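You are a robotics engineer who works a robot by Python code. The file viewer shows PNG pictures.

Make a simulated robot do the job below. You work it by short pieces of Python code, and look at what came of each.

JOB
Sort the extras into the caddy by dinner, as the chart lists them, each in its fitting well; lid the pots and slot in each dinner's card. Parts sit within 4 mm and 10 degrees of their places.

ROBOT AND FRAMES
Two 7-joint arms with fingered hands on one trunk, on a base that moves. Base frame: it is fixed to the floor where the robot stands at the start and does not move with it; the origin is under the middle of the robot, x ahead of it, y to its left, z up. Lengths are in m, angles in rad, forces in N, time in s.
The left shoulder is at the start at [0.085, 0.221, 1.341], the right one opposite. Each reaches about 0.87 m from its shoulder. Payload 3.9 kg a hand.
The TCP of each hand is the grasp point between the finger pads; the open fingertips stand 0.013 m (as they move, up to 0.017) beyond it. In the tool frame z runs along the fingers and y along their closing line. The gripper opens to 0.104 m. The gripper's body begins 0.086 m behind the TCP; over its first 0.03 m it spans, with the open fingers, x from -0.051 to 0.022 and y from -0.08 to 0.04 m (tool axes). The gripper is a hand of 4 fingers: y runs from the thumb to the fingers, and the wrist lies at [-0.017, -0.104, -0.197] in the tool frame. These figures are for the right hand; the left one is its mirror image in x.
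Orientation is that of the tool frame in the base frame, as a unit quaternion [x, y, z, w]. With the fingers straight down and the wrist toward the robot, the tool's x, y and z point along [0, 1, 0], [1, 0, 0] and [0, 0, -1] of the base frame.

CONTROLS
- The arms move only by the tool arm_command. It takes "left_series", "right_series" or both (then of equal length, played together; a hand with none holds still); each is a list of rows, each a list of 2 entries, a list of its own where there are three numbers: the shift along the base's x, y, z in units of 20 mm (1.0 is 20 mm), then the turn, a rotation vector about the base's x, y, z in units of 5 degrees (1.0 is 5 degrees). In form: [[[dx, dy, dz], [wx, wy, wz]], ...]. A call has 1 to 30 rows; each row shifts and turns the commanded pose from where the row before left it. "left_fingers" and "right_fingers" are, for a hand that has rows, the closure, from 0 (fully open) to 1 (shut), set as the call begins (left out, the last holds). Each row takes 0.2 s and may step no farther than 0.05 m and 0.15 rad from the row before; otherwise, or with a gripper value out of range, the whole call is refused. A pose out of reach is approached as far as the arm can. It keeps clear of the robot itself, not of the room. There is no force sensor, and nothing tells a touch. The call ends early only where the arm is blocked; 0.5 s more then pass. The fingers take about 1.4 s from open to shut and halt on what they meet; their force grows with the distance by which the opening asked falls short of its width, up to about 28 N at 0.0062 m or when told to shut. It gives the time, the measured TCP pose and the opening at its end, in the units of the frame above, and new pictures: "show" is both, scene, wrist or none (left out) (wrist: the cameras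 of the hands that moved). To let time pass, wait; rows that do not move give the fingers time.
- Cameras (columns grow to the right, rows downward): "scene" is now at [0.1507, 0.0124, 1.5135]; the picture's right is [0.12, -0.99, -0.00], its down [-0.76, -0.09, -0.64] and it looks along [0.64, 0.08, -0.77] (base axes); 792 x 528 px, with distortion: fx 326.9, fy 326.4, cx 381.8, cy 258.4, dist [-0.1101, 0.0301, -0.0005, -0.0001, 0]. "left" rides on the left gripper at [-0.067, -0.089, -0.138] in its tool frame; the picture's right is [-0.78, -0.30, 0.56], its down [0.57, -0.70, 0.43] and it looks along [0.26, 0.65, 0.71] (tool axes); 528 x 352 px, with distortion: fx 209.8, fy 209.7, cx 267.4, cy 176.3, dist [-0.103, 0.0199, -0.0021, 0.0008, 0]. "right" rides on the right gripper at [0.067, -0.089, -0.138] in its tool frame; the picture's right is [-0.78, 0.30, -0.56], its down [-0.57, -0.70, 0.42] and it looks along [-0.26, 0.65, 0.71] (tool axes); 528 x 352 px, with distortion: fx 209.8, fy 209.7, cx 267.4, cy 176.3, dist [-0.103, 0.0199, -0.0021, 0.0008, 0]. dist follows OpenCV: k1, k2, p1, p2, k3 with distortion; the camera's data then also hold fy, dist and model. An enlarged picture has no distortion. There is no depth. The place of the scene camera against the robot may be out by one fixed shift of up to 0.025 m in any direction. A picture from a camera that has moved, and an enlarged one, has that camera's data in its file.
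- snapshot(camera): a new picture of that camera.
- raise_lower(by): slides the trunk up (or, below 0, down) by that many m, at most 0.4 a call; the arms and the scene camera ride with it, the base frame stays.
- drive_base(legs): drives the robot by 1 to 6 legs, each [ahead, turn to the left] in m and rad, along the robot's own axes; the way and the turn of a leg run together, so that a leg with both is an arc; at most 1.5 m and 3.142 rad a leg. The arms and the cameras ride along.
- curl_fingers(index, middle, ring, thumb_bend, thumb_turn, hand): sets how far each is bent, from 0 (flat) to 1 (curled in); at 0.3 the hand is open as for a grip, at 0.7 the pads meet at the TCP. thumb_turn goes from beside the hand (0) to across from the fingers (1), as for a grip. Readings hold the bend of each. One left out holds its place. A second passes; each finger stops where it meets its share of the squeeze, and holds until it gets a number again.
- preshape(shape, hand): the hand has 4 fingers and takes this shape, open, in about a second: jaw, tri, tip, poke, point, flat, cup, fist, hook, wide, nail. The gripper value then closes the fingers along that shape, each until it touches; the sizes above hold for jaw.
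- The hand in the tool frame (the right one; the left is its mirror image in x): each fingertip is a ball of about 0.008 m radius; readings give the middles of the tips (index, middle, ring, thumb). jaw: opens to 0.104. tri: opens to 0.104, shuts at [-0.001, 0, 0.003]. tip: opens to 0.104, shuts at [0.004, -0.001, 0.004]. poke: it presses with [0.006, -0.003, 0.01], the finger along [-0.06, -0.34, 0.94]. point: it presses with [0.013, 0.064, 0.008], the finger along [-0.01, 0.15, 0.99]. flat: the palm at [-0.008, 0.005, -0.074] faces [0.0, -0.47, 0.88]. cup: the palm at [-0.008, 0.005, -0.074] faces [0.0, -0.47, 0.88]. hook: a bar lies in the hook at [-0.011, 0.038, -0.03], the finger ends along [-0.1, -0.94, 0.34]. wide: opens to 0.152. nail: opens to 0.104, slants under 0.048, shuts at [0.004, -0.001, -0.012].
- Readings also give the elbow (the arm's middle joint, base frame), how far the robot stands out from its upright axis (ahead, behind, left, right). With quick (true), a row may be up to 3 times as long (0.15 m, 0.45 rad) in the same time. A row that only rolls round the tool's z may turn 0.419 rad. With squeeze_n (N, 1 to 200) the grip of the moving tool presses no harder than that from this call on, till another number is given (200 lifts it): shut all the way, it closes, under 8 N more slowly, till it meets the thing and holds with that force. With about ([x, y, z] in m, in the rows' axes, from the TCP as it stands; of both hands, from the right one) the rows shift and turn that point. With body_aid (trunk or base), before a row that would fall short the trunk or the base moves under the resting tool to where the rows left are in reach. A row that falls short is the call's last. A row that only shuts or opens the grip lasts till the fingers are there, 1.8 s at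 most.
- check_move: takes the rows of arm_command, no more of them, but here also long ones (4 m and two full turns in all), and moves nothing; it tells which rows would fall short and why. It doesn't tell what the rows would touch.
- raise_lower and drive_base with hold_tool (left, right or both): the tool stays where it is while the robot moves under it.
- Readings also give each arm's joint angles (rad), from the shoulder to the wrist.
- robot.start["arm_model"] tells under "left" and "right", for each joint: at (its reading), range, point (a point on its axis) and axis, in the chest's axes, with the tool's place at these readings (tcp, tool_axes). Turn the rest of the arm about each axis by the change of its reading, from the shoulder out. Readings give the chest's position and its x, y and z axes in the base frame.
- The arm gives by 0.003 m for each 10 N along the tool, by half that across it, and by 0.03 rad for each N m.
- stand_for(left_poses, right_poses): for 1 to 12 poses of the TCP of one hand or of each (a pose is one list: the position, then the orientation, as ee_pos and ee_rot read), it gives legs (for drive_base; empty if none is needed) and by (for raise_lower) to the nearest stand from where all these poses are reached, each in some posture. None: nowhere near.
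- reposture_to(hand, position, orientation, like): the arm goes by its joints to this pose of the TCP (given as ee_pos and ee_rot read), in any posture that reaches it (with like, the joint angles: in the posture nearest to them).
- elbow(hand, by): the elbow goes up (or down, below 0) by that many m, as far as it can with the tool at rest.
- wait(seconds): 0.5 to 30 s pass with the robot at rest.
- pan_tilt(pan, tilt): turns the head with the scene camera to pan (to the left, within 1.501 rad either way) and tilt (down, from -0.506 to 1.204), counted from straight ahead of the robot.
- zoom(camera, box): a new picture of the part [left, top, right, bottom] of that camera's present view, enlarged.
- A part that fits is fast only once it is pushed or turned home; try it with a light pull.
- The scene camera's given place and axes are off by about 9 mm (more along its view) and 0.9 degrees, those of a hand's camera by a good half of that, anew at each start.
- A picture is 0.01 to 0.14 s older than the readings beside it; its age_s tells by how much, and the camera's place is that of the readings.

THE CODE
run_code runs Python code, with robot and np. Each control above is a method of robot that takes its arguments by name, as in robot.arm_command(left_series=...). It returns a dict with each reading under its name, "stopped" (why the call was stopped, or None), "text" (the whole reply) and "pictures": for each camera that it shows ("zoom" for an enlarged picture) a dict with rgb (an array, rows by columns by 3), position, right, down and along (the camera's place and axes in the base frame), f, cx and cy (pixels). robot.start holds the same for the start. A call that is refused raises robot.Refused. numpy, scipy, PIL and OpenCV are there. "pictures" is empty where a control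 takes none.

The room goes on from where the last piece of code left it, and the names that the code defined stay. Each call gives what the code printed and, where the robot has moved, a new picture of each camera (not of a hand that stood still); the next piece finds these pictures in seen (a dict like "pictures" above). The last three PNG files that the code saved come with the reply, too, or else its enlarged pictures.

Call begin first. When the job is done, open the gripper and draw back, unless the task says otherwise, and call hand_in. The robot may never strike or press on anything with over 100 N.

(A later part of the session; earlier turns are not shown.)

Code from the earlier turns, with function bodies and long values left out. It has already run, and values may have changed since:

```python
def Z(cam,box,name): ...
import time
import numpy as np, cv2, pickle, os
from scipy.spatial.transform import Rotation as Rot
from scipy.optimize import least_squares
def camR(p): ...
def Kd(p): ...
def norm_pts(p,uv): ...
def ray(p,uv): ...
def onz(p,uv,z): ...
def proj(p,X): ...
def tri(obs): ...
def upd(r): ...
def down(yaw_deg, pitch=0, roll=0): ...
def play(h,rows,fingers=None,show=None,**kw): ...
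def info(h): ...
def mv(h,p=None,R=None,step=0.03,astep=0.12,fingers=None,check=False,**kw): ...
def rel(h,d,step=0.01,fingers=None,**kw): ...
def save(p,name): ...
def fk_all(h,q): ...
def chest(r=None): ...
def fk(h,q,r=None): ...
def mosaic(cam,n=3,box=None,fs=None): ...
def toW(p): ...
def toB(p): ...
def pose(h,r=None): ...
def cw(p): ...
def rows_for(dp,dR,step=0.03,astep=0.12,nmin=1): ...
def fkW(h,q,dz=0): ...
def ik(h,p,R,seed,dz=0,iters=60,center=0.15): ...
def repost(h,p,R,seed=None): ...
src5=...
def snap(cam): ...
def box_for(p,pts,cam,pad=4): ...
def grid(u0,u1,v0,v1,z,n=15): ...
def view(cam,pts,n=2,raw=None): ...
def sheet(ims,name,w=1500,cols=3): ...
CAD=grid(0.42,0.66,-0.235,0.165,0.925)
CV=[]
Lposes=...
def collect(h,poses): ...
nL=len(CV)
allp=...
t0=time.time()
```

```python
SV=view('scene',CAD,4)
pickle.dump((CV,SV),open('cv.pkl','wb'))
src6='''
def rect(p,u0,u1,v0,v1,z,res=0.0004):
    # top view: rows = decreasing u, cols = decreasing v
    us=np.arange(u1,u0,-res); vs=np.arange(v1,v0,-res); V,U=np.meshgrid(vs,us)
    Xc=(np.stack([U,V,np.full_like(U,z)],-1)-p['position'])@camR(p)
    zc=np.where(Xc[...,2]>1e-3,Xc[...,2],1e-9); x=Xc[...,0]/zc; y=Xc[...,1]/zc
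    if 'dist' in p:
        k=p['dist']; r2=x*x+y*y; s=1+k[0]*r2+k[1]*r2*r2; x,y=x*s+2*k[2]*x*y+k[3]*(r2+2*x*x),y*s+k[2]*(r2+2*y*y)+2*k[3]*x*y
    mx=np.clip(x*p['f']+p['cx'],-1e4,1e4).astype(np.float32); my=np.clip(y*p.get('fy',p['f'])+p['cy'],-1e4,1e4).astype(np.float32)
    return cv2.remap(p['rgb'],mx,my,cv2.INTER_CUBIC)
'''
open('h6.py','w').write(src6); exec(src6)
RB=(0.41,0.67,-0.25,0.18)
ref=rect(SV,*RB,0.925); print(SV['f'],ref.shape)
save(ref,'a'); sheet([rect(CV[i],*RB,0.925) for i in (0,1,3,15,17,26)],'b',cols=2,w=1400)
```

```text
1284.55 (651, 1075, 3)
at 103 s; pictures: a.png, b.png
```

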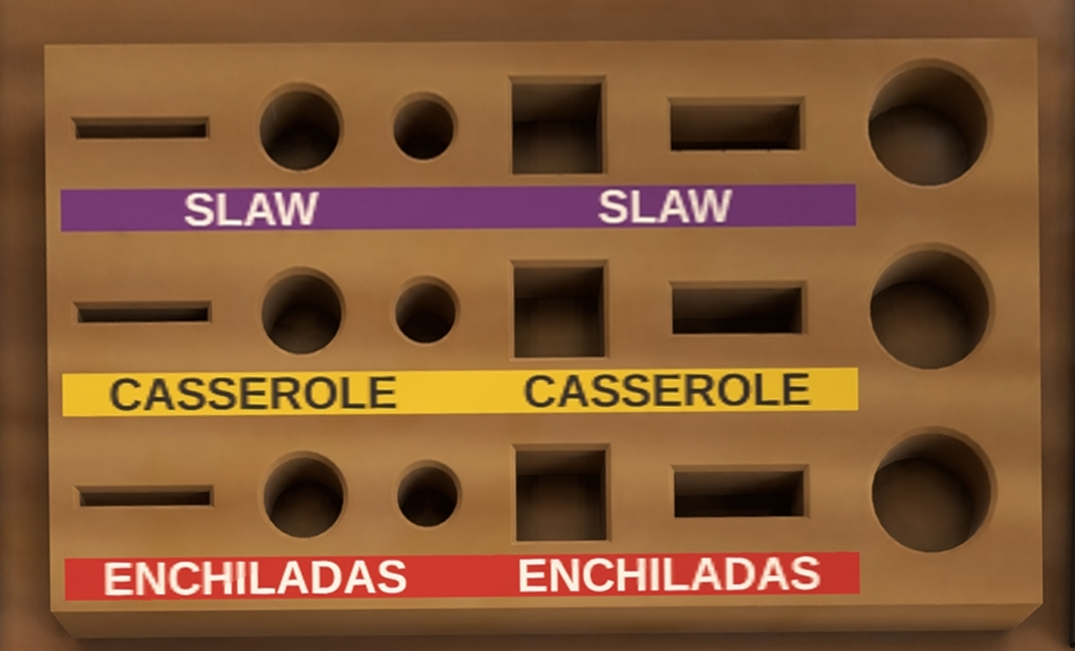

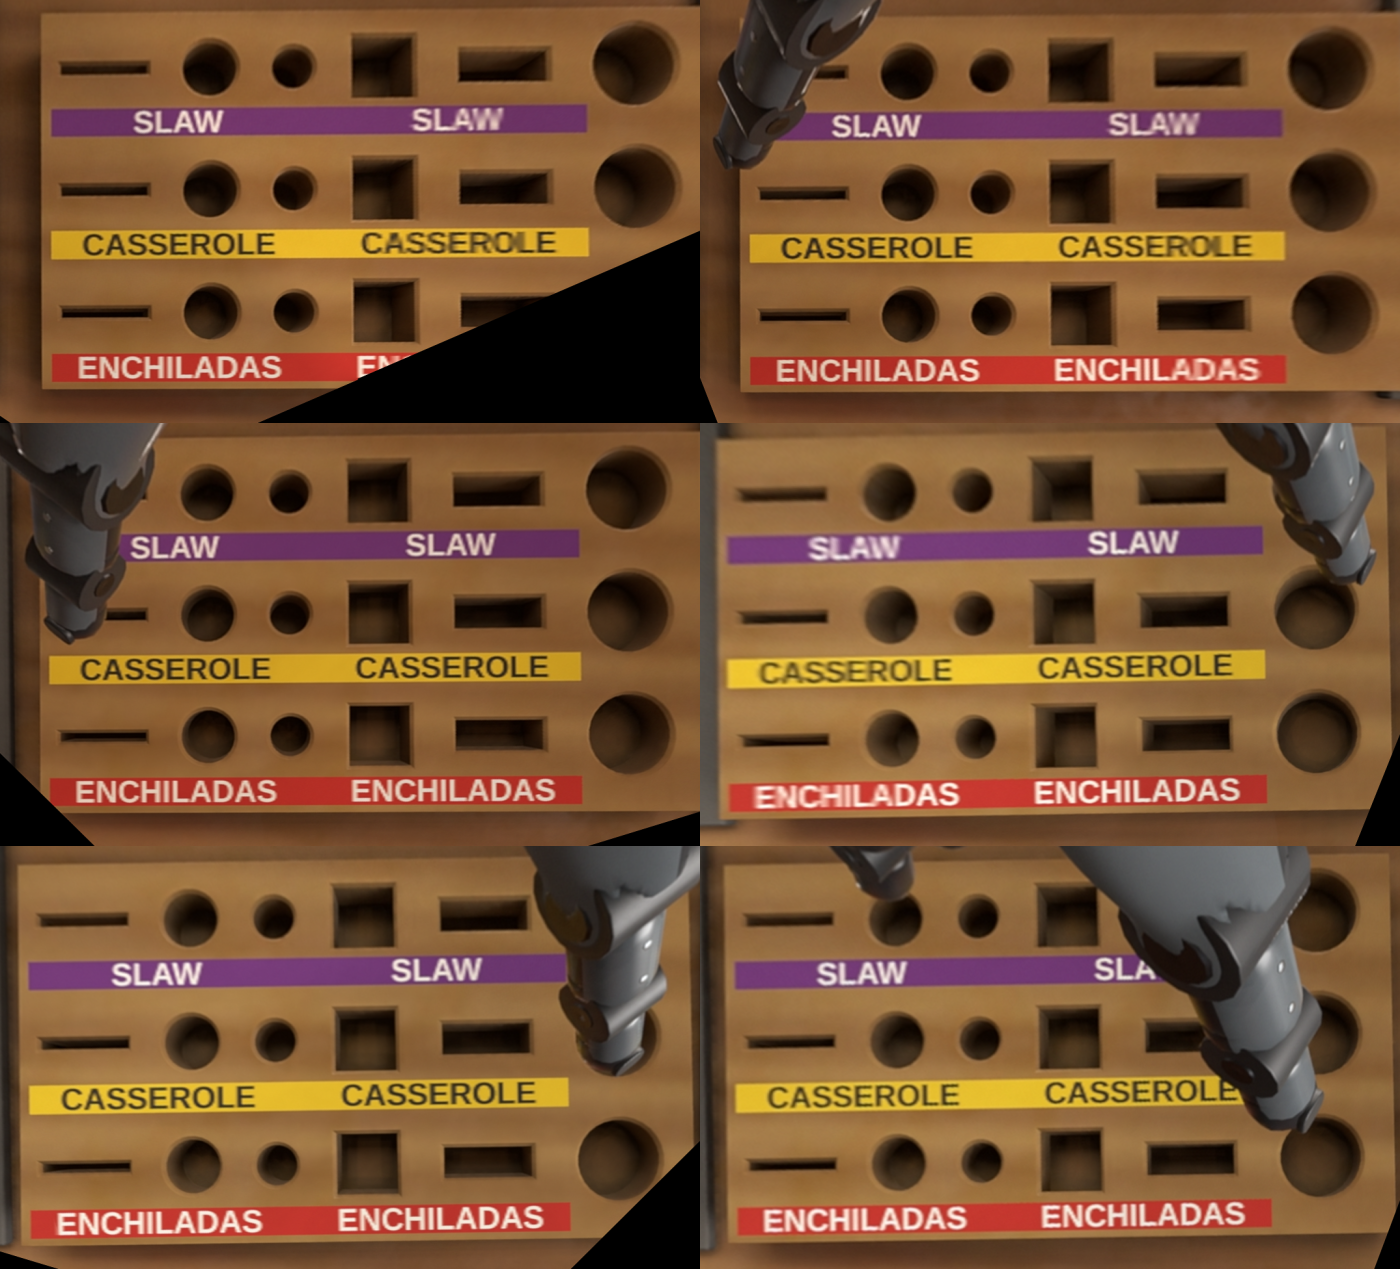

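```python
src7='''
RES=0.0004
def px2w(c,r,z): return np.array([RB[1]-r*RES,RB[3]-c*RES,z])
def subpix(m,ix,iy):
    if 0<ix<m.shape[1]-1 and 0<iy<m.shape[0]-1:
        dx=0.5*(m[iy,ix-1]-m[iy,ix+1])/(m[iy,ix-1]-2*m[iy,ix]+m[iy,ix+1]-1e-12); dy=0.5*(m[iy-1,ix]-m[iy+1,ix])/(m[iy-1,ix]-2*m[iy,ix]+m[iy+1,ix]-1e-12)
        return ix+dx,iy+dy
    return None
def prep(im): return cv2.GaussianBlur(im,(0,0),1.5).astype(np.float32)
def match(p,ref,PT,z,S=40,hw=28,thr=0.85):
    im=prep(rect(p,*RB,z)); rf=prep(ref); im=cv2.copyMakeBorder(im,100,100,100,100,cv2.BORDER_CONSTANT); A=[];B=[];I=[]
    for i,(c,r) in enumerate(PT):
        T=rf[r-hw:r+hw+1,c-hw:c+hw+1]; Wn=im[100+r-hw-S:100+r+hw+S+1,100+c-hw-S:100+c+hw+S+1]
        m=cv2.matchTemplate(Wn,T,cv2.TM_CCOEFF_NORMED); iy,ix=np.unravel_index(m.argmax(),m.shape)
        s=subpix(m,ix,iy)
        if m.max()>thr and s: A.append((c,r)); B.append((c+s[0]-S,r+s[1]-S)); I.append(i)
    if len(A)<6: return {}
    Hm,inl=cv2.findHomography(np.array(A,float),np.array(B),cv2.RANSAC,1.8)
    return {i:norm_pts(p,proj(p,px2w(b[0],b[1],z)))[0] for i,b,k in zip(I,B,inl.ravel()) if k}
def shifted(p,x):
    o=dict(p); R=camR(p); o['position']=p['position']+R@x[:3]; R2=R@Rot.from_rotvec(x[3:6]).as_matrix()
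    o['right'],o['down'],o['along']=R2.T; return o
'''
open('h7.py','w').write(src7); exec(src7)
PT=[(c,208) for c in (62,200,235,270,305,612,647,682,718,856)]+[(c,393) for c in (63,125,165,205,245,285,325,365,390,540,580,620,660,700,740,780,805,858)]+[(c,577) for c in (65,118,160,200,240,280,320,360,398,530,570,610,650,690,730,770,808,859)]
views=CV+[SV]
OB=[match(p,ref,PT,0.925) for p in views]
print([len(o) for o in OB])
cams=['left','right','scene']
def BA(views,OB,X0,z0,mount0=None,sp=0.001,sr=0.003,sig=0.0006,fitf=False):
    n=len(views); m=len(X0)
    def unpack(x): return x[:18].reshape(3,6),x[18],x[19:22],x[22:22+2*m].reshape(m,2),x[22+2*m:].reshape(n,6)
    R0s=[camR(p) for p in views]; idx=[np.array(list(o.keys()),int) for o in OB]; ob=[np.array(list(o.values())).reshape(-1,2) for o in OB]
    def f(x,parts=False):
        M,z,fs,X,D=unpack(x); X3=np.c_[X,np.full(m,z)]; out=[]
        Rm=Rot.from_rotvec(M[:,3:]).as_matrix(); Rd=Rot.from_rotvec(D[:,3:]).as_matrix()
        for k,p in enumerate(views):
            c=cams.index(p['cam']); pos=p['position']+R0s[k]@M[c,:3]+D[k,:3]; R=Rd[k]@R0s[k]@Rm[c]
            Xc=(X3[idx[k]]-pos)@R; out.append(((Xc[:,:2]/Xc[:,2:]*(1+fs[c])-ob[k])/sig).ravel())
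        if parts: return out
        return np.concatenate(out+[(D[:,:3]/sp).ravel(),(D[:,3:]/sr).ravel(),(M[:,:3]/0.01).ravel(),(M[:,3:]/0.015).ravel(),fs/(0.01 if fitf else 1e-5)])
    x0=np.r_[np.zeros(18),z0,np.zeros(3),np.array(X0)[:,:2].ravel(),np.zeros(6*n)]
    s=least_squares(f,x0,x_scale=0.001,loss='soft_l1',f_scale=2.0,max_nfev=25)
    cov=np.linalg.inv(s.jac.T@s.jac); sd=np.sqrt(np.diag(cov))
    print('rms',np.round([np.sqrt(np.mean(o**2))*sig*1000 if len(o) else 0 for o in f(s.x,True)],2))
    return unpack(s.x),unpack(sd)
X0=[px2w(c,r,0.925) for c,r in PT]
t0=time.time()
(M,z,fs,X,D),sd=BA(views,OB,X0,0.925,fitf=True)
print(time.time()-t0); print(M*1000,z,fs); print(sd[0]*1000,sd[1],sd[2]); print(D*1000)
```

```text
[32, 43, 45, 44, 22, 18, 18, 20, 22, 37, 26, 30, 38, 27, 37, 46, 45, 45, 21, 14, 16, 42, 32, 32, 34, 29, 40, 23, 46]
rms [0.19 0.18 0.31 0.18 0.21 0.2  0.3  0.22 0.15 0.27 0.38 0.15 0.12 0.28 0.35 0.19 0.17 0.17 0.2  0.15 0.21 0.19 0.17 0.19 0.25 0.27 0.09 0.18 0.23]
6.968830823898315
[[  1.2515   4.3526  -4.4616  -5.4662 -10.5558   0.8226]
 [ -4.1424  -0.0271   0.9775   1.4338   7.1701   3.6851]
 [ -0.0924  -2.7168  -3.401    0.9678   0.2343  -0.6499]] 0.9319553155363649 [ 0.0003  0.002  -0.0021]
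[[0.8012 0.7897 0.964  1.3626 1.2122 1.4101]
 [0.8471 0.7691 0.9404 1.3518 1.2204 1.4028]
 [1.9694 2.5857 4.2365 3.8872 3.7821 3.3515]] 0.0010769266119343738 [0.0005 0.0005 0.0058]
[[-0.0651  1.2509 -0.9253  0.6331 -0.1213 -1.2363]
 [-1.532  -1.166   0.1919  1.4192 -0.5169 -0.8855]
 [-3.4317 -2.229  -0.4503 -1.8911  0.5637 -0.1332]
 [-0.9806  1.0739 -0.9125  1.5266  0.1981 -0.9794]
 [-1.5085  3.0654 -1.5467  1.1979  0.8694  1.6457]
 [-2.1353  3.9369  0.4089  1.4828  0.951   1.0687]
 [-2.5789  3.2858  1.9213  1.7813  0.5136  0.5739]
 [-3.5011  1.7884  0.7372  0.0799  0.5252  2.2171]
 [-1.2761  1.3694 -0.7147  0.7599  0.8765  1.6904]
 [-1.8837 -0.6756  0.647  -1.1009 -1.6074 -2.0016]
 [-1.8869 -1.4145  0.3566 -0.6368 -0.5342  0.5991]
 [-0.7146  0.2092 -0.247   0.8076  0.006   1.1841]
 [-0.3058  0.198  -1.7345  0.626   0.2628  1.6986]
 [-4.2439 -3.0224 -0.7669 -1.1601  1.175   0.3355]
 [-1.5542 -1.4223 -0.9093 -0.4182  0.5633 -0.1358]
 [-1.6359  0.8303 -0.3935  1.312   0.0378 -1.7538]
 [-1.7414  4.6999 -1.2943  1.7034  0.7673 -0.2079]
 [-0.5825 -0.7674 -0.1135 -0.0161  0.1385 -1.0898]
 [-1.8258 -1.4929 -1.0201 -0.7346  0.8105 -0.1008]
 [-4.1072 -2.9039 -1.3759 -1.1519  1.5816 -0.3519]
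 [-2.8172 -2.7268  0.1993 -1.2294  0.7561 -1.9724]
 [-1.8632 -1.2319  0.1888  0.2309 -1.2757  0.0214]
 [-0.681  -0.5173 -0.8964 -0.4781  0.0549 -1.1905]
 [-1.4634  1.716   1.0861  0.2983  0.2791  2.1166]
 [-2.0087  2.2619  0.9119  1.7461 -0.9702 -0.5985]
 [-0.7039  0.0168 -0.8669  0.5462 -0.0356 -0.24  ]
 [-0.7204  2.2102 -1.5783  0.6278  0.4234 -0.564 ]
 [-3.8736  4.9533  1.1259  1.5963  1.1744  0.6017]
 [-0.0149  0.0721  3.5565 -0.5838 -0.9076  0.3477]]
at 103 s; pictures: none, as the robot has not moved
```

```python
for p in CV[:3]+CV[14:17]:
    t,R=pose(p['cam'],p['rd']); print(p['cam'],R.inv().apply(p['position']-t),np.degrees((R.inv()*Rot.from_matrix(camR(p))).as_rotvec()))
def GN(f,x0,it=8,eps=1e-6,hub=None):
    x=x0.copy()
    for k in range(it):
        r=f(x); J=np.array([(f(x+eps*e)-r)/eps for e in np.eye(len(x))]).T
        w=np.ones(len(r)) if hub is None else 1/np.sqrt(np.maximum(1,np.abs(r)/hub))
        dx=np.linalg.lstsq(J*w[:,None],-r*w,rcond=None)[0]; x+=dx
        if np.abs(dx).max()<1e-6: break
    return x,np.sqrt(np.diag(np.linalg.inv(J.T@J)))
def BA(views,OB,X0,z0,sp=0.001,sr=0.003,sig=0.0004,fitf=False):
    n=len(views); m=len(X0)
    def unpack(x): return x[:18].reshape(3,6),x[18],x[19:22],x[22:22+2*m].reshape(m,2),x[22+2*m:].reshape(n,6)
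    R0s=[camR(p) for p in views]; idx=[np.array(list(o.keys()),int) for o in OB]; ob=[np.array(list(o.values())).reshape(-1,2) for o in OB]
    def f(x,parts=False):
        M,z,fs,X,D=unpack(x); X3=np.c_[X,np.full(m,z)]; out=[]
        Rm=Rot.from_rotvec(M[:,3:]).as_matrix(); Rd=Rot.from_rotvec(D[:,3:]).as_matrix()
        for k,p in enumerate(views):
            c=cams.index(p['cam']); pos=p['position']+R0s[k]@M[c,:3]+D[k,:3]; R=Rd[k]@R0s[k]@Rm[c]
            Xc=(X3[idx[k]]-pos)@R; out.append(((Xc[:,:2]/Xc[:,2:]*(1+fs[c])-ob[k])/sig).ravel())
        if parts: return out
        return np.concatenate(out+[(D[:,:3]/sp).ravel(),(D[:,3:]/sr).ravel(),(M[:,:3]/0.02).ravel(),(M[:,3:]/0.02).ravel(),fs/(0.01 if fitf else 1e-5)])
    x0=np.r_[np.zeros(18),z0,np.zeros(3),np.array(X0)[:,:2].ravel(),np.zeros(6*n)]
    x,sd=GN(f,x0)
    print('rms',np.round([np.sqrt(np.mean(o**2))*sig*1000 if len(o) else 0 for o in f(x,True)],2))
    return unpack(x),unpack(sd)
(M,z,fs,X,D),sd=BA(views,OB,X0,0.925,fitf=True)
print(M*1000,z,fs); print(sd[0]*1000,sd[1],sd[2]); print(np.round(D*1000,1))
```

```text
left [-0.0673 -0.0912 -0.1379] [ -35.9984  -46.8979 -139.9727]
left [-0.0674 -0.0893 -0.1364] [ -36.0711  -47.1633 -139.9814]
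left [-0.0662 -0.0899 -0.1375] [ -35.9     -46.7774 -139.9059]
right [ 0.0694 -0.089  -0.1373] [-35.9905  47.151  139.7729]
right [ 0.0684 -0.0879 -0.1383] [-35.8344  47.0505 139.7118]
right [ 0.0682 -0.0896 -0.1377] [-35.9874  46.9997 139.7889]
rms [0.18 0.14 0.28 0.17 0.16 0.15 0.23 0.23 0.09 0.22 0.35 0.13 0.11 0.22 0.35 0.17 0.15 0.13 0.15 0.1  0.11 0.17 0.15 0.21 0.21 0.23 0.08 0.16 0.1 ]
[[ -2.2516   1.6841  -2.7939  -7.2002 -12.9625   0.2548]
 [  0.3855  -0.8083   2.6886   3.0192   7.7843   2.6932]
 [ -1.7183 -14.0146  -5.3124  -3.2373   3.6381  -4.2902]] 0.9344182410245624 [-0.0007  0.0008 -0.0002]
[[0.541  0.5156 0.6719 1.1782 1.0628 1.2179]
 [0.5422 0.5196 0.6713 1.1778 1.0746 1.2106]
 [1.5253 1.581  3.0675 3.4194 3.404  3.2125]] 0.0007721318566684351 [0.0003 0.0003 0.0045]
[[ 0.8 -0.2 -0.5 -1.   0.3 -1.7]
 [-0.1 -0.6  0.8  1.9  0.4 -1.1]
 [-0.8  0.2 -0.1 -1.7  0.4 -0.5]
 [-0.1  0.5  0.5  0.1  1.3 -1. ]
 [ 0.1  0.5 -1.1 -1.1  1.3  0.9]
 [ 0.2  0.   0.9 -0.9 -0.1  0.3]
 [-0.1 -0.3  1.   3.2 -0.   0. ]
 [-1.5  0.6 -0.5  0.3 -0.2  1.4]
 [-0.2 -0.3  0.1  1.1  1.3  1.4]
 [-0.4 -0.   0.5 -1.8 -1.1 -2. ]
 [ 1.3 -0.4 -0.8  0.1 -0.3  0.2]
 [ 0.5  0.   0.   0.2  0.2  0.6]
 [ 0.4  0.2 -0.3  0.3  0.6  1.8]
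 [-0.1  0.1 -0.8 -1.6  0.8  0.4]
 [ 0.3 -0.5 -0.4  0.1  2.1  0.2]
 [-0.7 -0.8  0.   1.  -0.  -1.6]
 [-0.2  1.  -0.8  0.6  0.2 -0. ]
 [ 0.3 -0.8  1.2  0.3  0.9 -0.8]
 [ 0.3  0.6 -0.4  0.4  0.5  0.3]
 [-0.1  0.3 -0.7 -0.1  1.2 -0.3]
 [ 0.6  0.1 -0.1 -2.1  1.2 -2.1]
 [ 0.1 -0.9 -0.5  0.4 -0.8  0.7]
 [-0.2 -0.2  0.7 -0.8 -0.2 -0.2]
 [ 0.4  0.6  0.5 -0.2  1.1  1.7]
 [ 0.4  0.  -0.3  1.4 -1.  -0.6]
 [-0.2 -0.8 -0.4  1.6 -0.6  0.3]
 [-0.5  0.8  0.1  0.1  0.1  0.1]
 [-0.5  0.1  1.4  0.5  0.6  0.8]
 [ 0.   0.   0.  -0.1  0.1  0. ]]
at 103 s; pictures: none, as the robot has not moved
```

```python
(M,z,fs,X,D),sd=BA(views,OB,X0,0.925,sp=0.0007,sr=0.0012,sig=0.0003)
print(M*1000,z)
MOUNT=dict(zip(cams,M)); ZC=float(z); XL=np.c_[X,np.full(len(X),z)]
def fix(p,cam=None):
    p=cw(p)
    if p.get('fixed'): return p
    o=shifted(p,MOUNT[cam or p['cam']]); o['fixed']=True; o['cam']=cam or p['cam']; return o
def nudge(p,d):
    o=dict(p); o['position']=p['position']+d[:3]; R=Rot.from_rotvec(d[3:]).as_matrix()@camR(p); o['right'],o['down'],o['along']=R.T; return o
FV=[nudge(fix(p),d) for p,d in zip(views,D)]
# camera in tool frame
CT={}
for h in('left','right'):
    ts=[];Rs=[]
    for p in FV:
        if p['cam']==h:
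            t,R=pose(h,p['rd']); ts.append(R.inv().apply(p['position']-t)); Rs.append((R.inv()*Rot.from_matrix(camR(p))).as_quat())
    Rm=Rot.from_quat(Rs).mean(); CT[h]=(np.mean(ts,0),Rm); print(h,CT[h][0],np.std(ts,0)*1000,np.std((Rot.from_quat(Rs)*Rm.inv()).as_rotvec(),0)*1000)
RB2=(0.42,0.67,-0.24,0.17)
st=np.array([rect(p,*RB2,ZC-0.0003,0.00025) for p in FV]).astype(np.float32)
st[st.sum(-1)==0]=np.nan
top=np.nan_to_num(np.nanmedian(st,0)).astype(np.uint8); save(top,'a'); print(top.shape)
refC=cv2.resize(top,None,fx=1,fy=1)
```

```text
rms [0.17 0.14 0.28 0.18 0.18 0.16 0.24 0.22 0.1  0.21 0.37 0.15 0.11 0.23 0.35 0.17 0.16 0.13 0.13 0.09 0.12 0.17 0.16 0.24 0.2  0.23 0.08 0.16 0.1 ]
[[ -2.1716   1.7028  -2.9455  -7.3191 -13.2694  -0.2468]
 [  0.4811  -0.7632   2.8237   3.2439   7.691    2.2211]
 [ -1.6827 -14.0643  -5.5359  -3.2975   3.6341  -4.933 ]] 0.9343430380580896
left [-0.0654 -0.0922 -0.1398] [0.6493 0.6529 0.4678] [1.214  1.093  1.2396]
right [ 0.0673 -0.0871 -0.136 ] [0.6445 1.248  0.5484] [1.2186 0.9961 1.2244]
(1001, 1640, 3)
at 103 s; pictures: a.png
```

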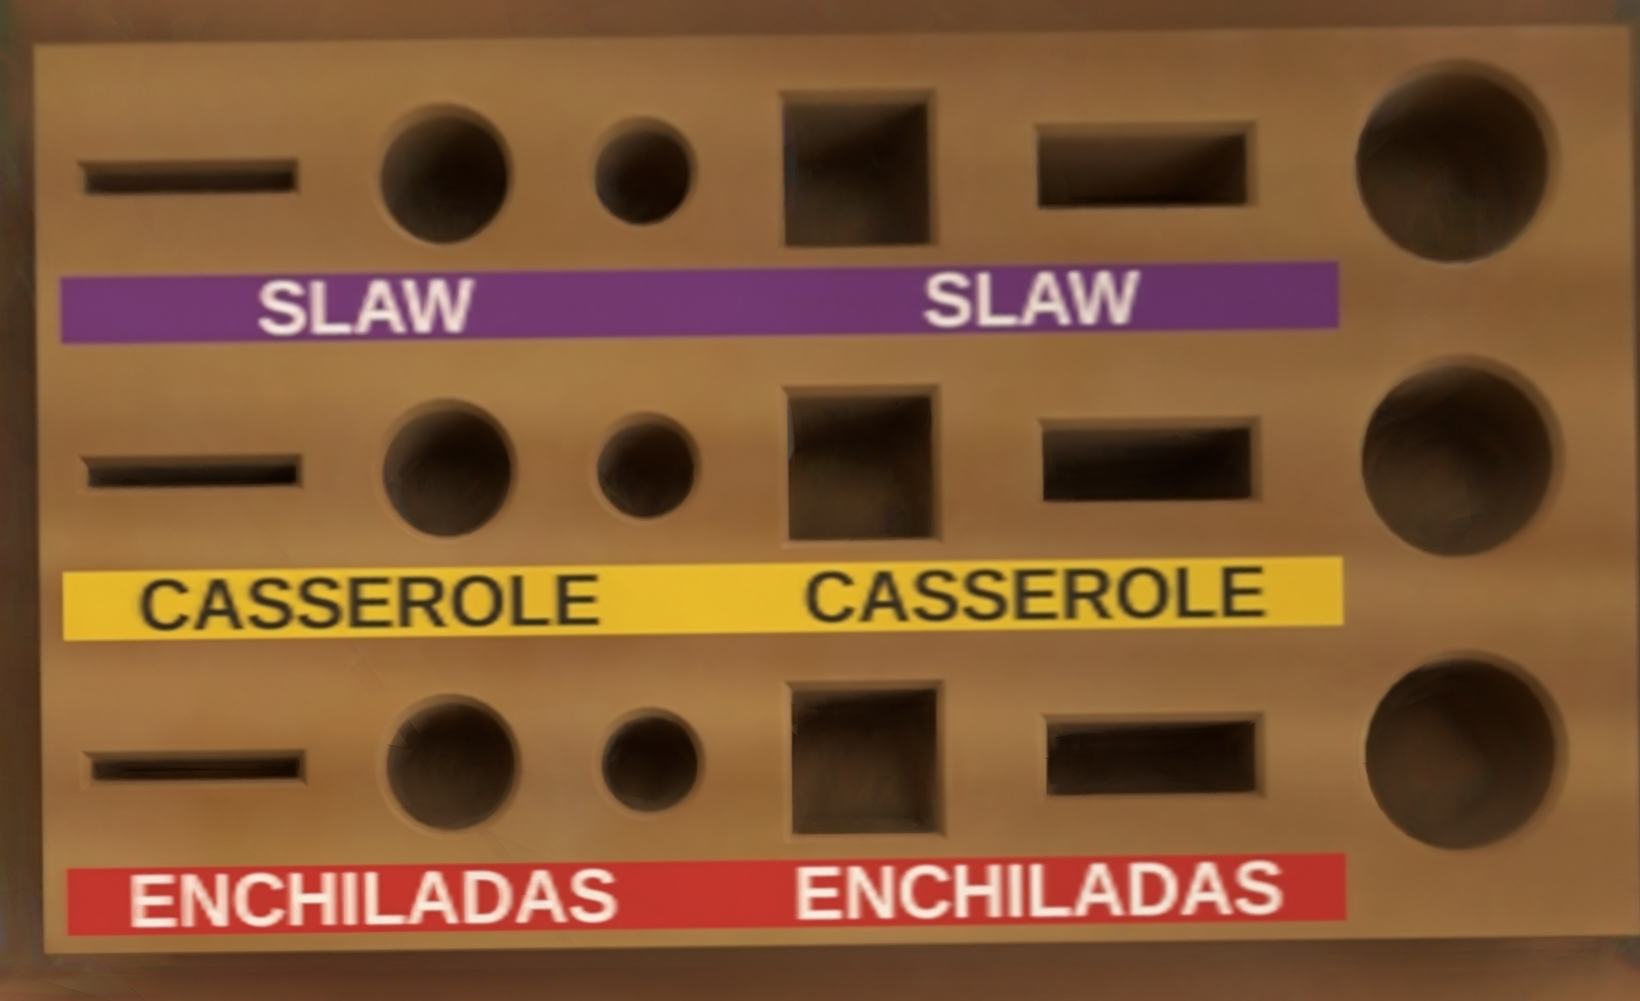

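```python
LM=grid(0.42,0.83,0.22,0.53,[0.90,0.97],10); RM=grid(0.43,0.83,-0.59,-0.28,[0.90,0.97],10)
LV=[]
t0=time.time()
for p,o in [([0.52,0.42,1.10],(-30,0,0)),([0.62,0.45,1.10],(10,0,0)),([0.70,0.46,1.12],(-10,0,0)),([0.70,0.30,1.11],(-20,0,0)),([0.58,0.26,1.10],(50,0,0))]:
    txt=mv('left',p,down(*o),check=True)
    if 'every row' not in txt: print(p,o,txt[:300]); continue
    r=mv('left',p,down(*o)); info('left')
    LV.append(fix(view('left',LM,2.5)))
print(time.time()-t0)
sheet(LV,'a',cols=3)
```

```text
left t 103.9 pos [0.5219 0.4203 1.1011] yaw -29.7 z [-0.006   0.0039 -1.    ] w 0.1039 q [1.676, 2.196, -1.997, 2.204, 1.883, -0.627, -0.384] elb [0.0753, 0.3191, 1.4203]
left t 106.1 pos [0.6199 0.4517 1.1001] yaw 10.1 z [ 0.0028 -0.0001 -1.    ] w 0.1039 q [1.518, 1.916, -1.95, 2.063, 1.045, -0.585, 0.991] elb [0.1552, 0.3437, 1.4289]
left t 107.3 pos [0.7004 0.4601 1.1181] yaw -9.9 z [ 0.0005 -0.0044 -1.    ] w 0.1039 q [1.583, 1.644, -1.887, 1.635, 1.822, -0.548, 0.066] elb [0.2353, 0.3443, 1.4293]
left t 109.7 pos [0.6997 0.2984 1.1113] yaw -20.2 z [-0.0011  0.0107 -0.9999] w 0.1039 q [1.653, 1.534, -1.927, 1.909, 1.431, -0.522, 0.494] elb [0.2691, 0.337, 1.433]
left t 112.3 pos [0.5797 0.2598 1.1002] yaw 50.1 z [ 0.0035 -0.0063 -1.    ] w 0.1039 q [1.623, 1.494, -1.902, 2.389, 0.929, -1.45, 2.246] elb [0.2764, 0.3331, 1.4274]
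58.352402687072754
at 112 s; pictures: scene, left, a.png
```

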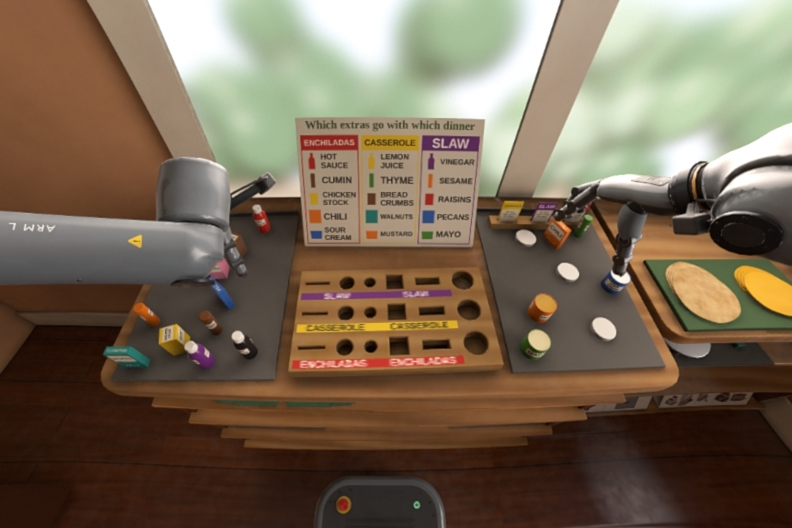

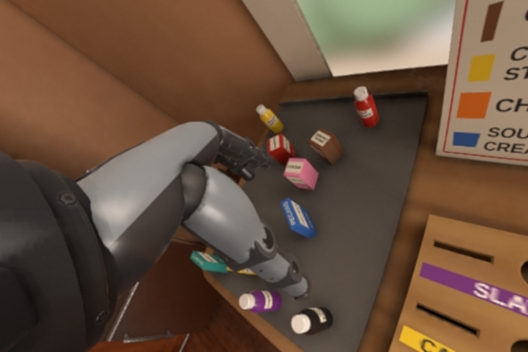

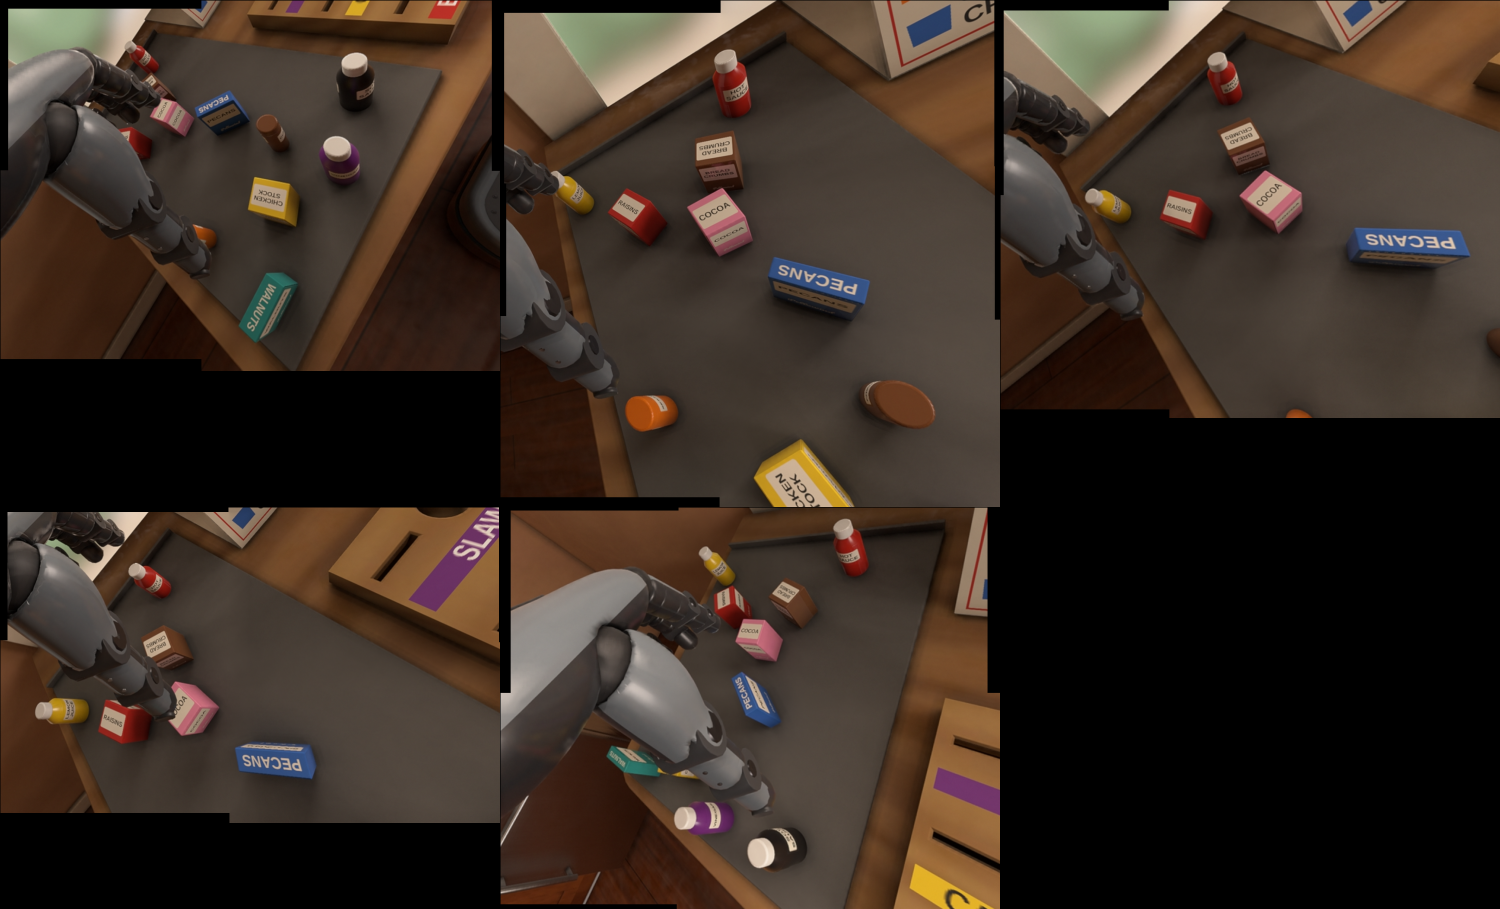

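```python
RV=[]
t0=time.time()
r=mv('left',[0.50,0.46,1.22],down(-20)); info('left')
SR=None
for p,o in [([0.52,-0.46,1.08],(30,0,0)),([0.64,-0.48,1.07],(-10,0,0)),([0.72,-0.50,1.09],(5,0,0)),([0.70,-0.34,1.08],(-10,0,0)),([0.60,-0.34,1.08],(-50,0,0))]:
    txt=mv('right',p,down(*o),check=True)
    if 'every row' not in txt: print(p,o,txt[:300]); continue
    r=mv('right',p,down(*o)); info('right')
    RV.append(fix(view('right',RM,2.5)))
r=mv('right',[0.50,-0.50,1.22],down(20)); info('right')
SL=fix(view('scene',LM,5)); SR=fix(view('scene',RM,5))
print(time.time()-t0)
sheet(RV,'a',cols=3); sheet([SL,SR],'b',cols=2,w=1800)
```

```text
left t 115.0 pos [0.5009 0.4602 1.2198] yaw -20.0 z [ 0.0099 -0.0015 -0.9999] w 0.1039 q [2.077, 2.45, -1.963, 2.206, 1.801, -1.082, -0.202] elb [0.03, 0.299, 1.3684]
right t 117.2 pos [ 0.5203 -0.4598  1.0796] yaw 30.2 z [ 0.0008 -0.0056 -1.    ] w 0.1038 q [1.723, 2.082, -2.089, 2.072, 2.005, -0.586, -0.553] elb [0.3271, -0.6391, 1.4238]
right t 118.9 pos [ 0.6411 -0.4788  1.0699] yaw -10.0 z [-0.0005  0.0044 -1.    ] w 0.1038 q [1.595, 1.716, -2.107, 1.878, 1.058, -0.461, 1.014] elb [0.4256, -0.6114, 1.4264]
right t 120.0 pos [ 0.7201 -0.5004  1.0904] yaw 4.7 z [ 0.0015  0.0013 -1.    ] w 0.1038 q [1.552, 1.454, -1.932, 1.421, 1.909, -0.49, 0.051] elb [0.4896, -0.566, 1.4166]
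right t 121.8 pos [ 0.6992 -0.3398  1.0799] yaw -9.7 z [-0.0023 -0.0039 -1.    ] w 0.1038 q [1.625, 1.424, -2.025, 1.892, 0.927, -0.663, 1.363] elb [0.4954, -0.5594, 1.4279]
right t 123.6 pos [ 0.6005 -0.341   1.0793] yaw -50.3 z [ 0.0024 -0.0015 -1.    ] w 0.1038 q [1.674, 1.511, -2.053, 2.238, 0.869, -1.258, 2.128] elb [0.4777, -0.5698, 1.4322]
right t 126.2 pos [ 0.4986 -0.4982  1.2205] yaw 20.2 z [ 0.0082  0.0061 -0.9999] w 0.1038 q [1.922, 2.323, -1.862, 2.089, 1.944, -1.012, -0.316] elb [0.2659, -0.6444, 1.4]
86.39640021324158
at 126 s; pictures: scene, right, left, a.png, b.png
```

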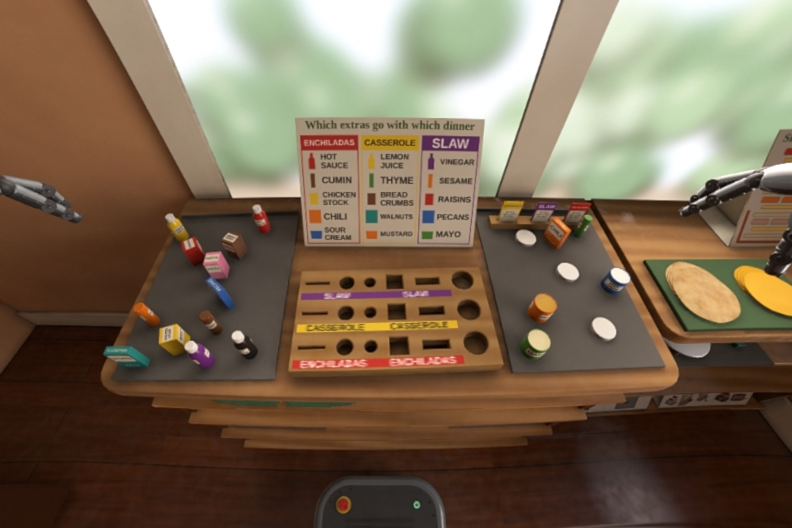

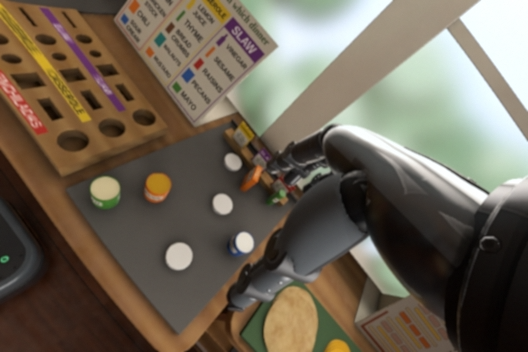

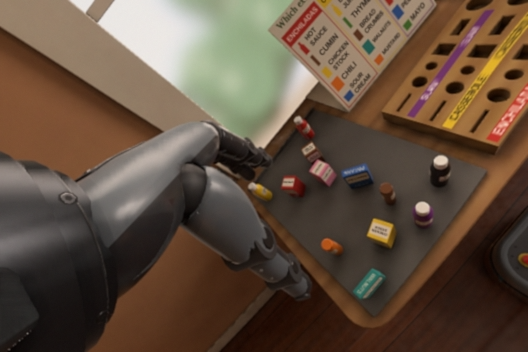

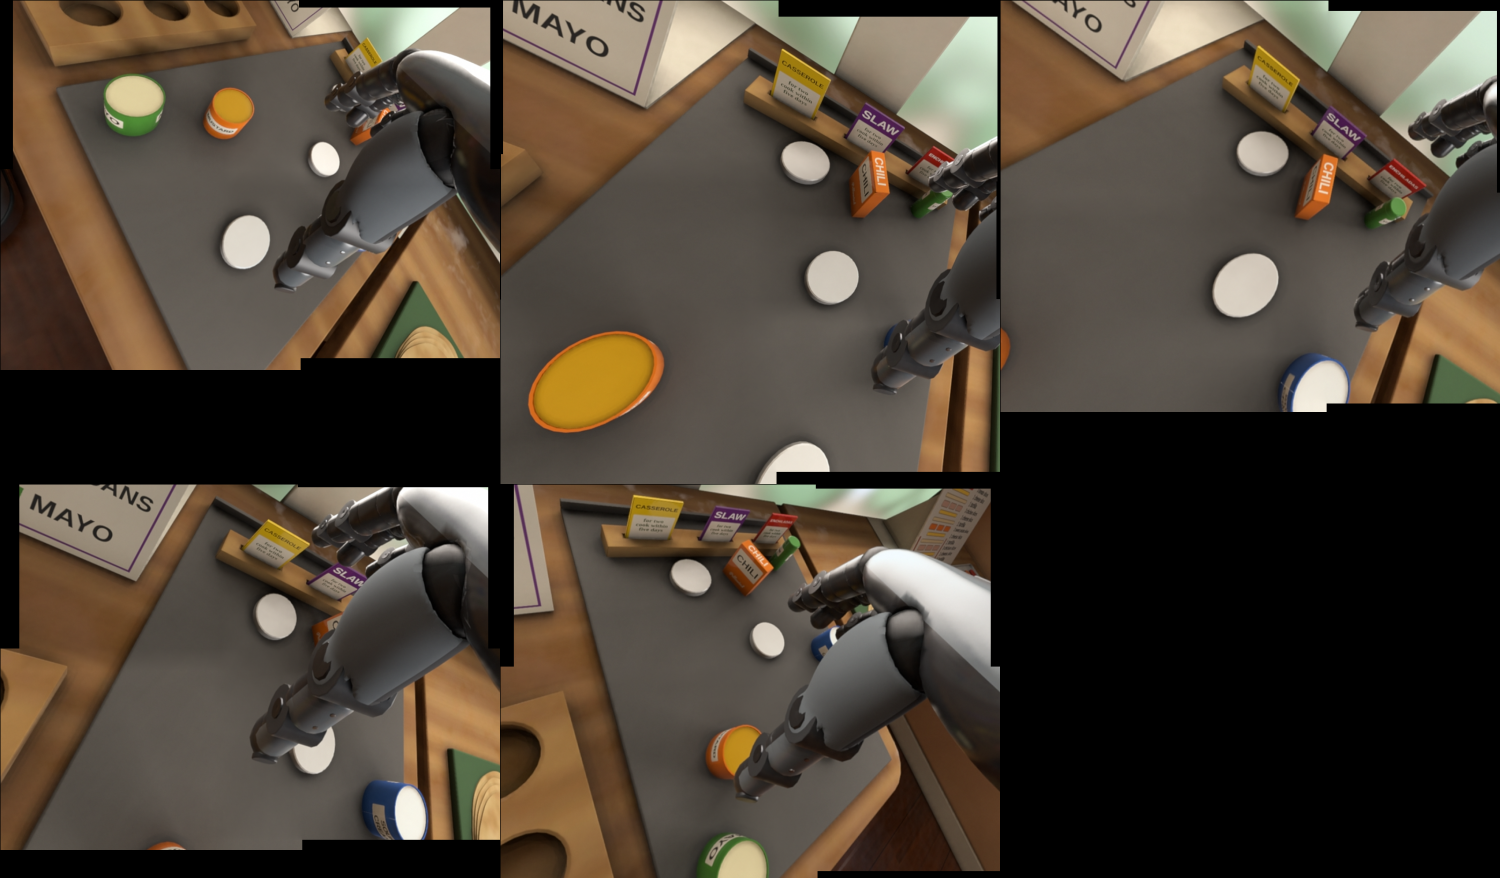

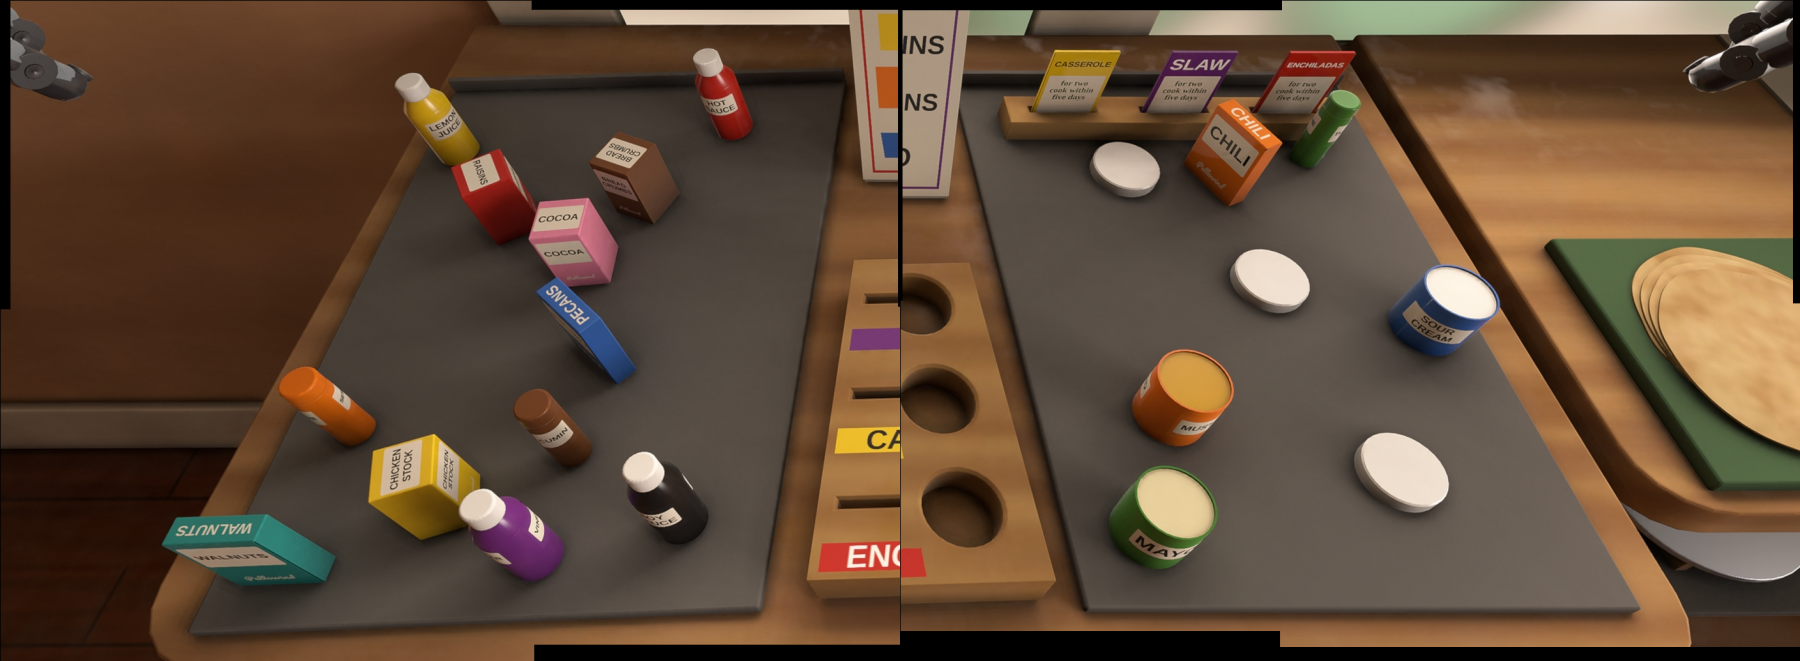

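```python
pickle.dump((LV,RV,SL,SR,MOUNT,CT,XL),open('mv.pkl','wb'))
def sh(p,x,y,w): s=p['rgb'].shape[1]/w; return (p,((x+.5)*s-.5,(y+.5)*s-.5))
T={}
T['soy']=[sh(SL,641,468,900),sh(LV[0],354,63,500)]
T['vinegar']=[sh(SL,479,505,900),sh(LV[0],337,148,500)]
T['cumin']=[sh(SL,534,404,900),sh(LV[0],266,124,500),sh(LV[1],406,403,500)]
T['chicken']=[sh(SL,402,468,900),sh(LV[0],270,199,500)]
T['walnuts']=[sh(SL,215,529,900),sh(LV[0],262,308,500)]
T['pecans']=[sh(SL,566,304,900),sh(LV[1],320,279,500)]
T['hot']=[sh(SL,706,56,900),sh(LV[1],228,57,500)]
T['bread']=[sh(SL,621,153,900),sh(LV[1],218,150,500)]
T['cocoa']=[sh(SL,560,216,900),sh(LV[1],216,211,500)]
T['raisins']=[sh(SL,483,172,900),sh(LV[1],130,208,500)]
T['sesame']=[sh(SL,297,382,900),sh(LV[1],144,413,500)]
T['lemon']=[sh(SL,408,82,900),sh(LV[2],94,197,500)]
T['mayo']=[sh(SR,276,503,900),sh(RV[0],134,95,500)]
T['mustard']=[sh(SR,295,381,900),sh(RV[0],232,104,500)]
T['sour']=[sh(SR,561,292,900),sh(RV[3],410,814-484,500)]
T['lid1']=[sh(SR,226,165,900),sh(RV[1],306,159,500),sh(RV[2],263,151,500)]
T['lid2']=[sh(SR,371,277,900),sh(RV[1],333,275,500),sh(RV[2],245,285,500)]
T['lid3']=[sh(SR,504,468,900),sh(RV[0],246,241,500)]
T['chili']=[sh(SR,351,123,900),sh(RV[1],381,172,500)]
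T['thyme']=[sh(SR,445,100,900),sh(RV[2],396,206,500)]
T['matLc']=[sh(SL,760,607,900),sh(LV[0],441,70,500)]
T['matRc']=[sh(SR,185,607,900),sh(RV[0],60,88,500)]
T['cardC_TL']=[sh(SR,154,50,900),sh(RV[1],282,50,500),sh(RV[4],131,496-484,500)]
T['cardC_TR']=[sh(SR,220,50,900),sh(RV[1],331,85,500),sh(RV[4],184,500-484,500)]
T['cardS_TL']=[sh(SR,274,51,900),sh(RV[1],367,103,500),sh(RV[4],215,506-484,500)]
T['cardS_TR']=[sh(SR,338,51,900),sh(RV[1],405,130,500),sh(RV[4],251,509-484,500)]
T['cardE_TL']=[sh(SR,390,51,900),sh(RV[2],390,160,500),sh(RV[4],271,513-484,500)]
T['cardE_TR']=[sh(SR,456,52,900),sh(RV[2],426,183,500),sh(RV[4],297,515-484,500)]
TP={}
for k in T: TP[k],e=tri(T[k]); print(k,TP[k],e)
def crop(p,X,half=0.05,size=360,up=(0,0,1)):
    # virtual pinhole looking at X
    X=np.array(X,float); a=X-p['position']; d=np.linalg.norm(a); a/=d
    upv=np.array(up,float)
    if abs(a@upv)>0.985: upv=np.array([1.,0,0])
    rt=np.cross(a,upv); rt/=np.linalg.norm(rt); dn=np.cross(a,rt); f=size/2/(half/d); c=(size-1)/2
    yy,xx=np.mgrid[:size,:size]; Dv=((xx-c)/f)[...,None]*rt+((yy-c)/f)[...,None]*dn+a
    Xc=Dv@camR(p); zc=np.where(Xc[...,2]>1e-3,Xc[...,2],1e-9); x=Xc[...,0]/zc; y=Xc[...,1]/zc
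    if 'dist' in p:
        k=p['dist']; r2=x*x+y*y; s=1+k[0]*r2+k[1]*r2*r2; x,y=x*s+2*k[2]*x*y+k[3]*(r2+2*x*x),y*s+k[2]*(r2+2*y*y)+2*k[3]*x*y
    im=cv2.remap(p['rgb'],np.clip(x*p['f']+p['cx'],-1e4,1e4).astype(np.float32),np.clip(y*p.get('fy',p['f'])+p['cy'],-1e4,1e4).astype(np.float32),cv2.INTER_CUBIC)
    return dict(position=p['position'],right=rt,down=dn,along=a,f=f,cx=c,cy=c,rgb=im,W=True,fixed=True,cam=p.get('cam'))
sheet([crop(SL,TP['hot']-[0,0,.035],.05,500),crop(LV[1],TP['hot']-[0,0,.035],.05,500),crop(SL,TP['sesame']-[0,0,.03],.05,500),crop(SR,TP['sour']-[0,0,.02],.04,500),crop(RV[4],TP['lid1'],.035,500),crop(RV[1],TP['cardC_TL']+[0,-.025,-.03],.05,500)],'a')
```

```text
soy [0.4788 0.2478 0.9837] [0.5, 0.5]
vinegar [0.4582 0.3308 0.9839] [0.8, 0.8]
cumin [0.527  0.3284 0.9713] [0.5, 1.1, 1.0]
chicken [0.4905 0.3966 0.9629] [1.0, 1.0]
walnuts [0.4521 0.4784 0.9722] [0.9, 0.9]
pecans [0.5957 0.3277 0.9766] [0.1, 0.1]
hot [0.8116 0.2831 0.9876] [1.1, 1.1]
bread [0.7311 0.3329 0.9679] [1.1, 1.1]
cocoa [0.675  0.3603 0.9664] [0.7, 0.7]
raisins [0.7179 0.4294 0.9641] [1.0, 1.0]
sesame [0.543  0.471  0.9761] [1.5, 1.5]
lemon [0.7864 0.4977 0.9878] [1.2, 1.2]
mayo [ 0.473  -0.3152  0.952 ] [0.7, 0.7]
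mustard [ 0.553  -0.3532  0.9534] [0.6, 0.6]
sour [ 0.6187 -0.5561  0.953 ] [0.2, 0.2]
lid1 [ 0.7701 -0.3883  0.9163] [0.5, 1.2, 0.7]
lid2 [ 0.6593 -0.4611  0.9167] [0.7, 1.6, 1.7]
lid3 [ 0.5094 -0.4889  0.9144] [1.1, 1.1]
chili [ 0.761  -0.4592  0.9709] [0.1, 0.1]
thyme [ 0.7809 -0.5372  0.9736] [0.2, 0.2]
matLc [0.426  0.1916 0.9054] [0.2, 0.2]
matRc [ 0.4315 -0.2666  0.9019] [0.3, 0.3]
cardC_TL [ 0.8257 -0.3232  0.9859] [0.9, 0.3, 1.0]
cardC_TR [ 0.8262 -0.3762  0.9844] [0.7, 3.3, 2.8]
cardS_TL [ 0.8244 -0.4157  0.9861] [1.0, 0.6, 0.8]
cardS_TR [ 0.822  -0.4659  0.9872] [1.0, 1.8, 2.3]
cardE_TL [ 0.8179 -0.5015  0.9884] [1.5, 2.9, 2.4]
cardE_TR [ 0.8199 -0.5535  0.9888] [2.0, 0.9, 1.2]
at 126 s; pictures: a.png
```

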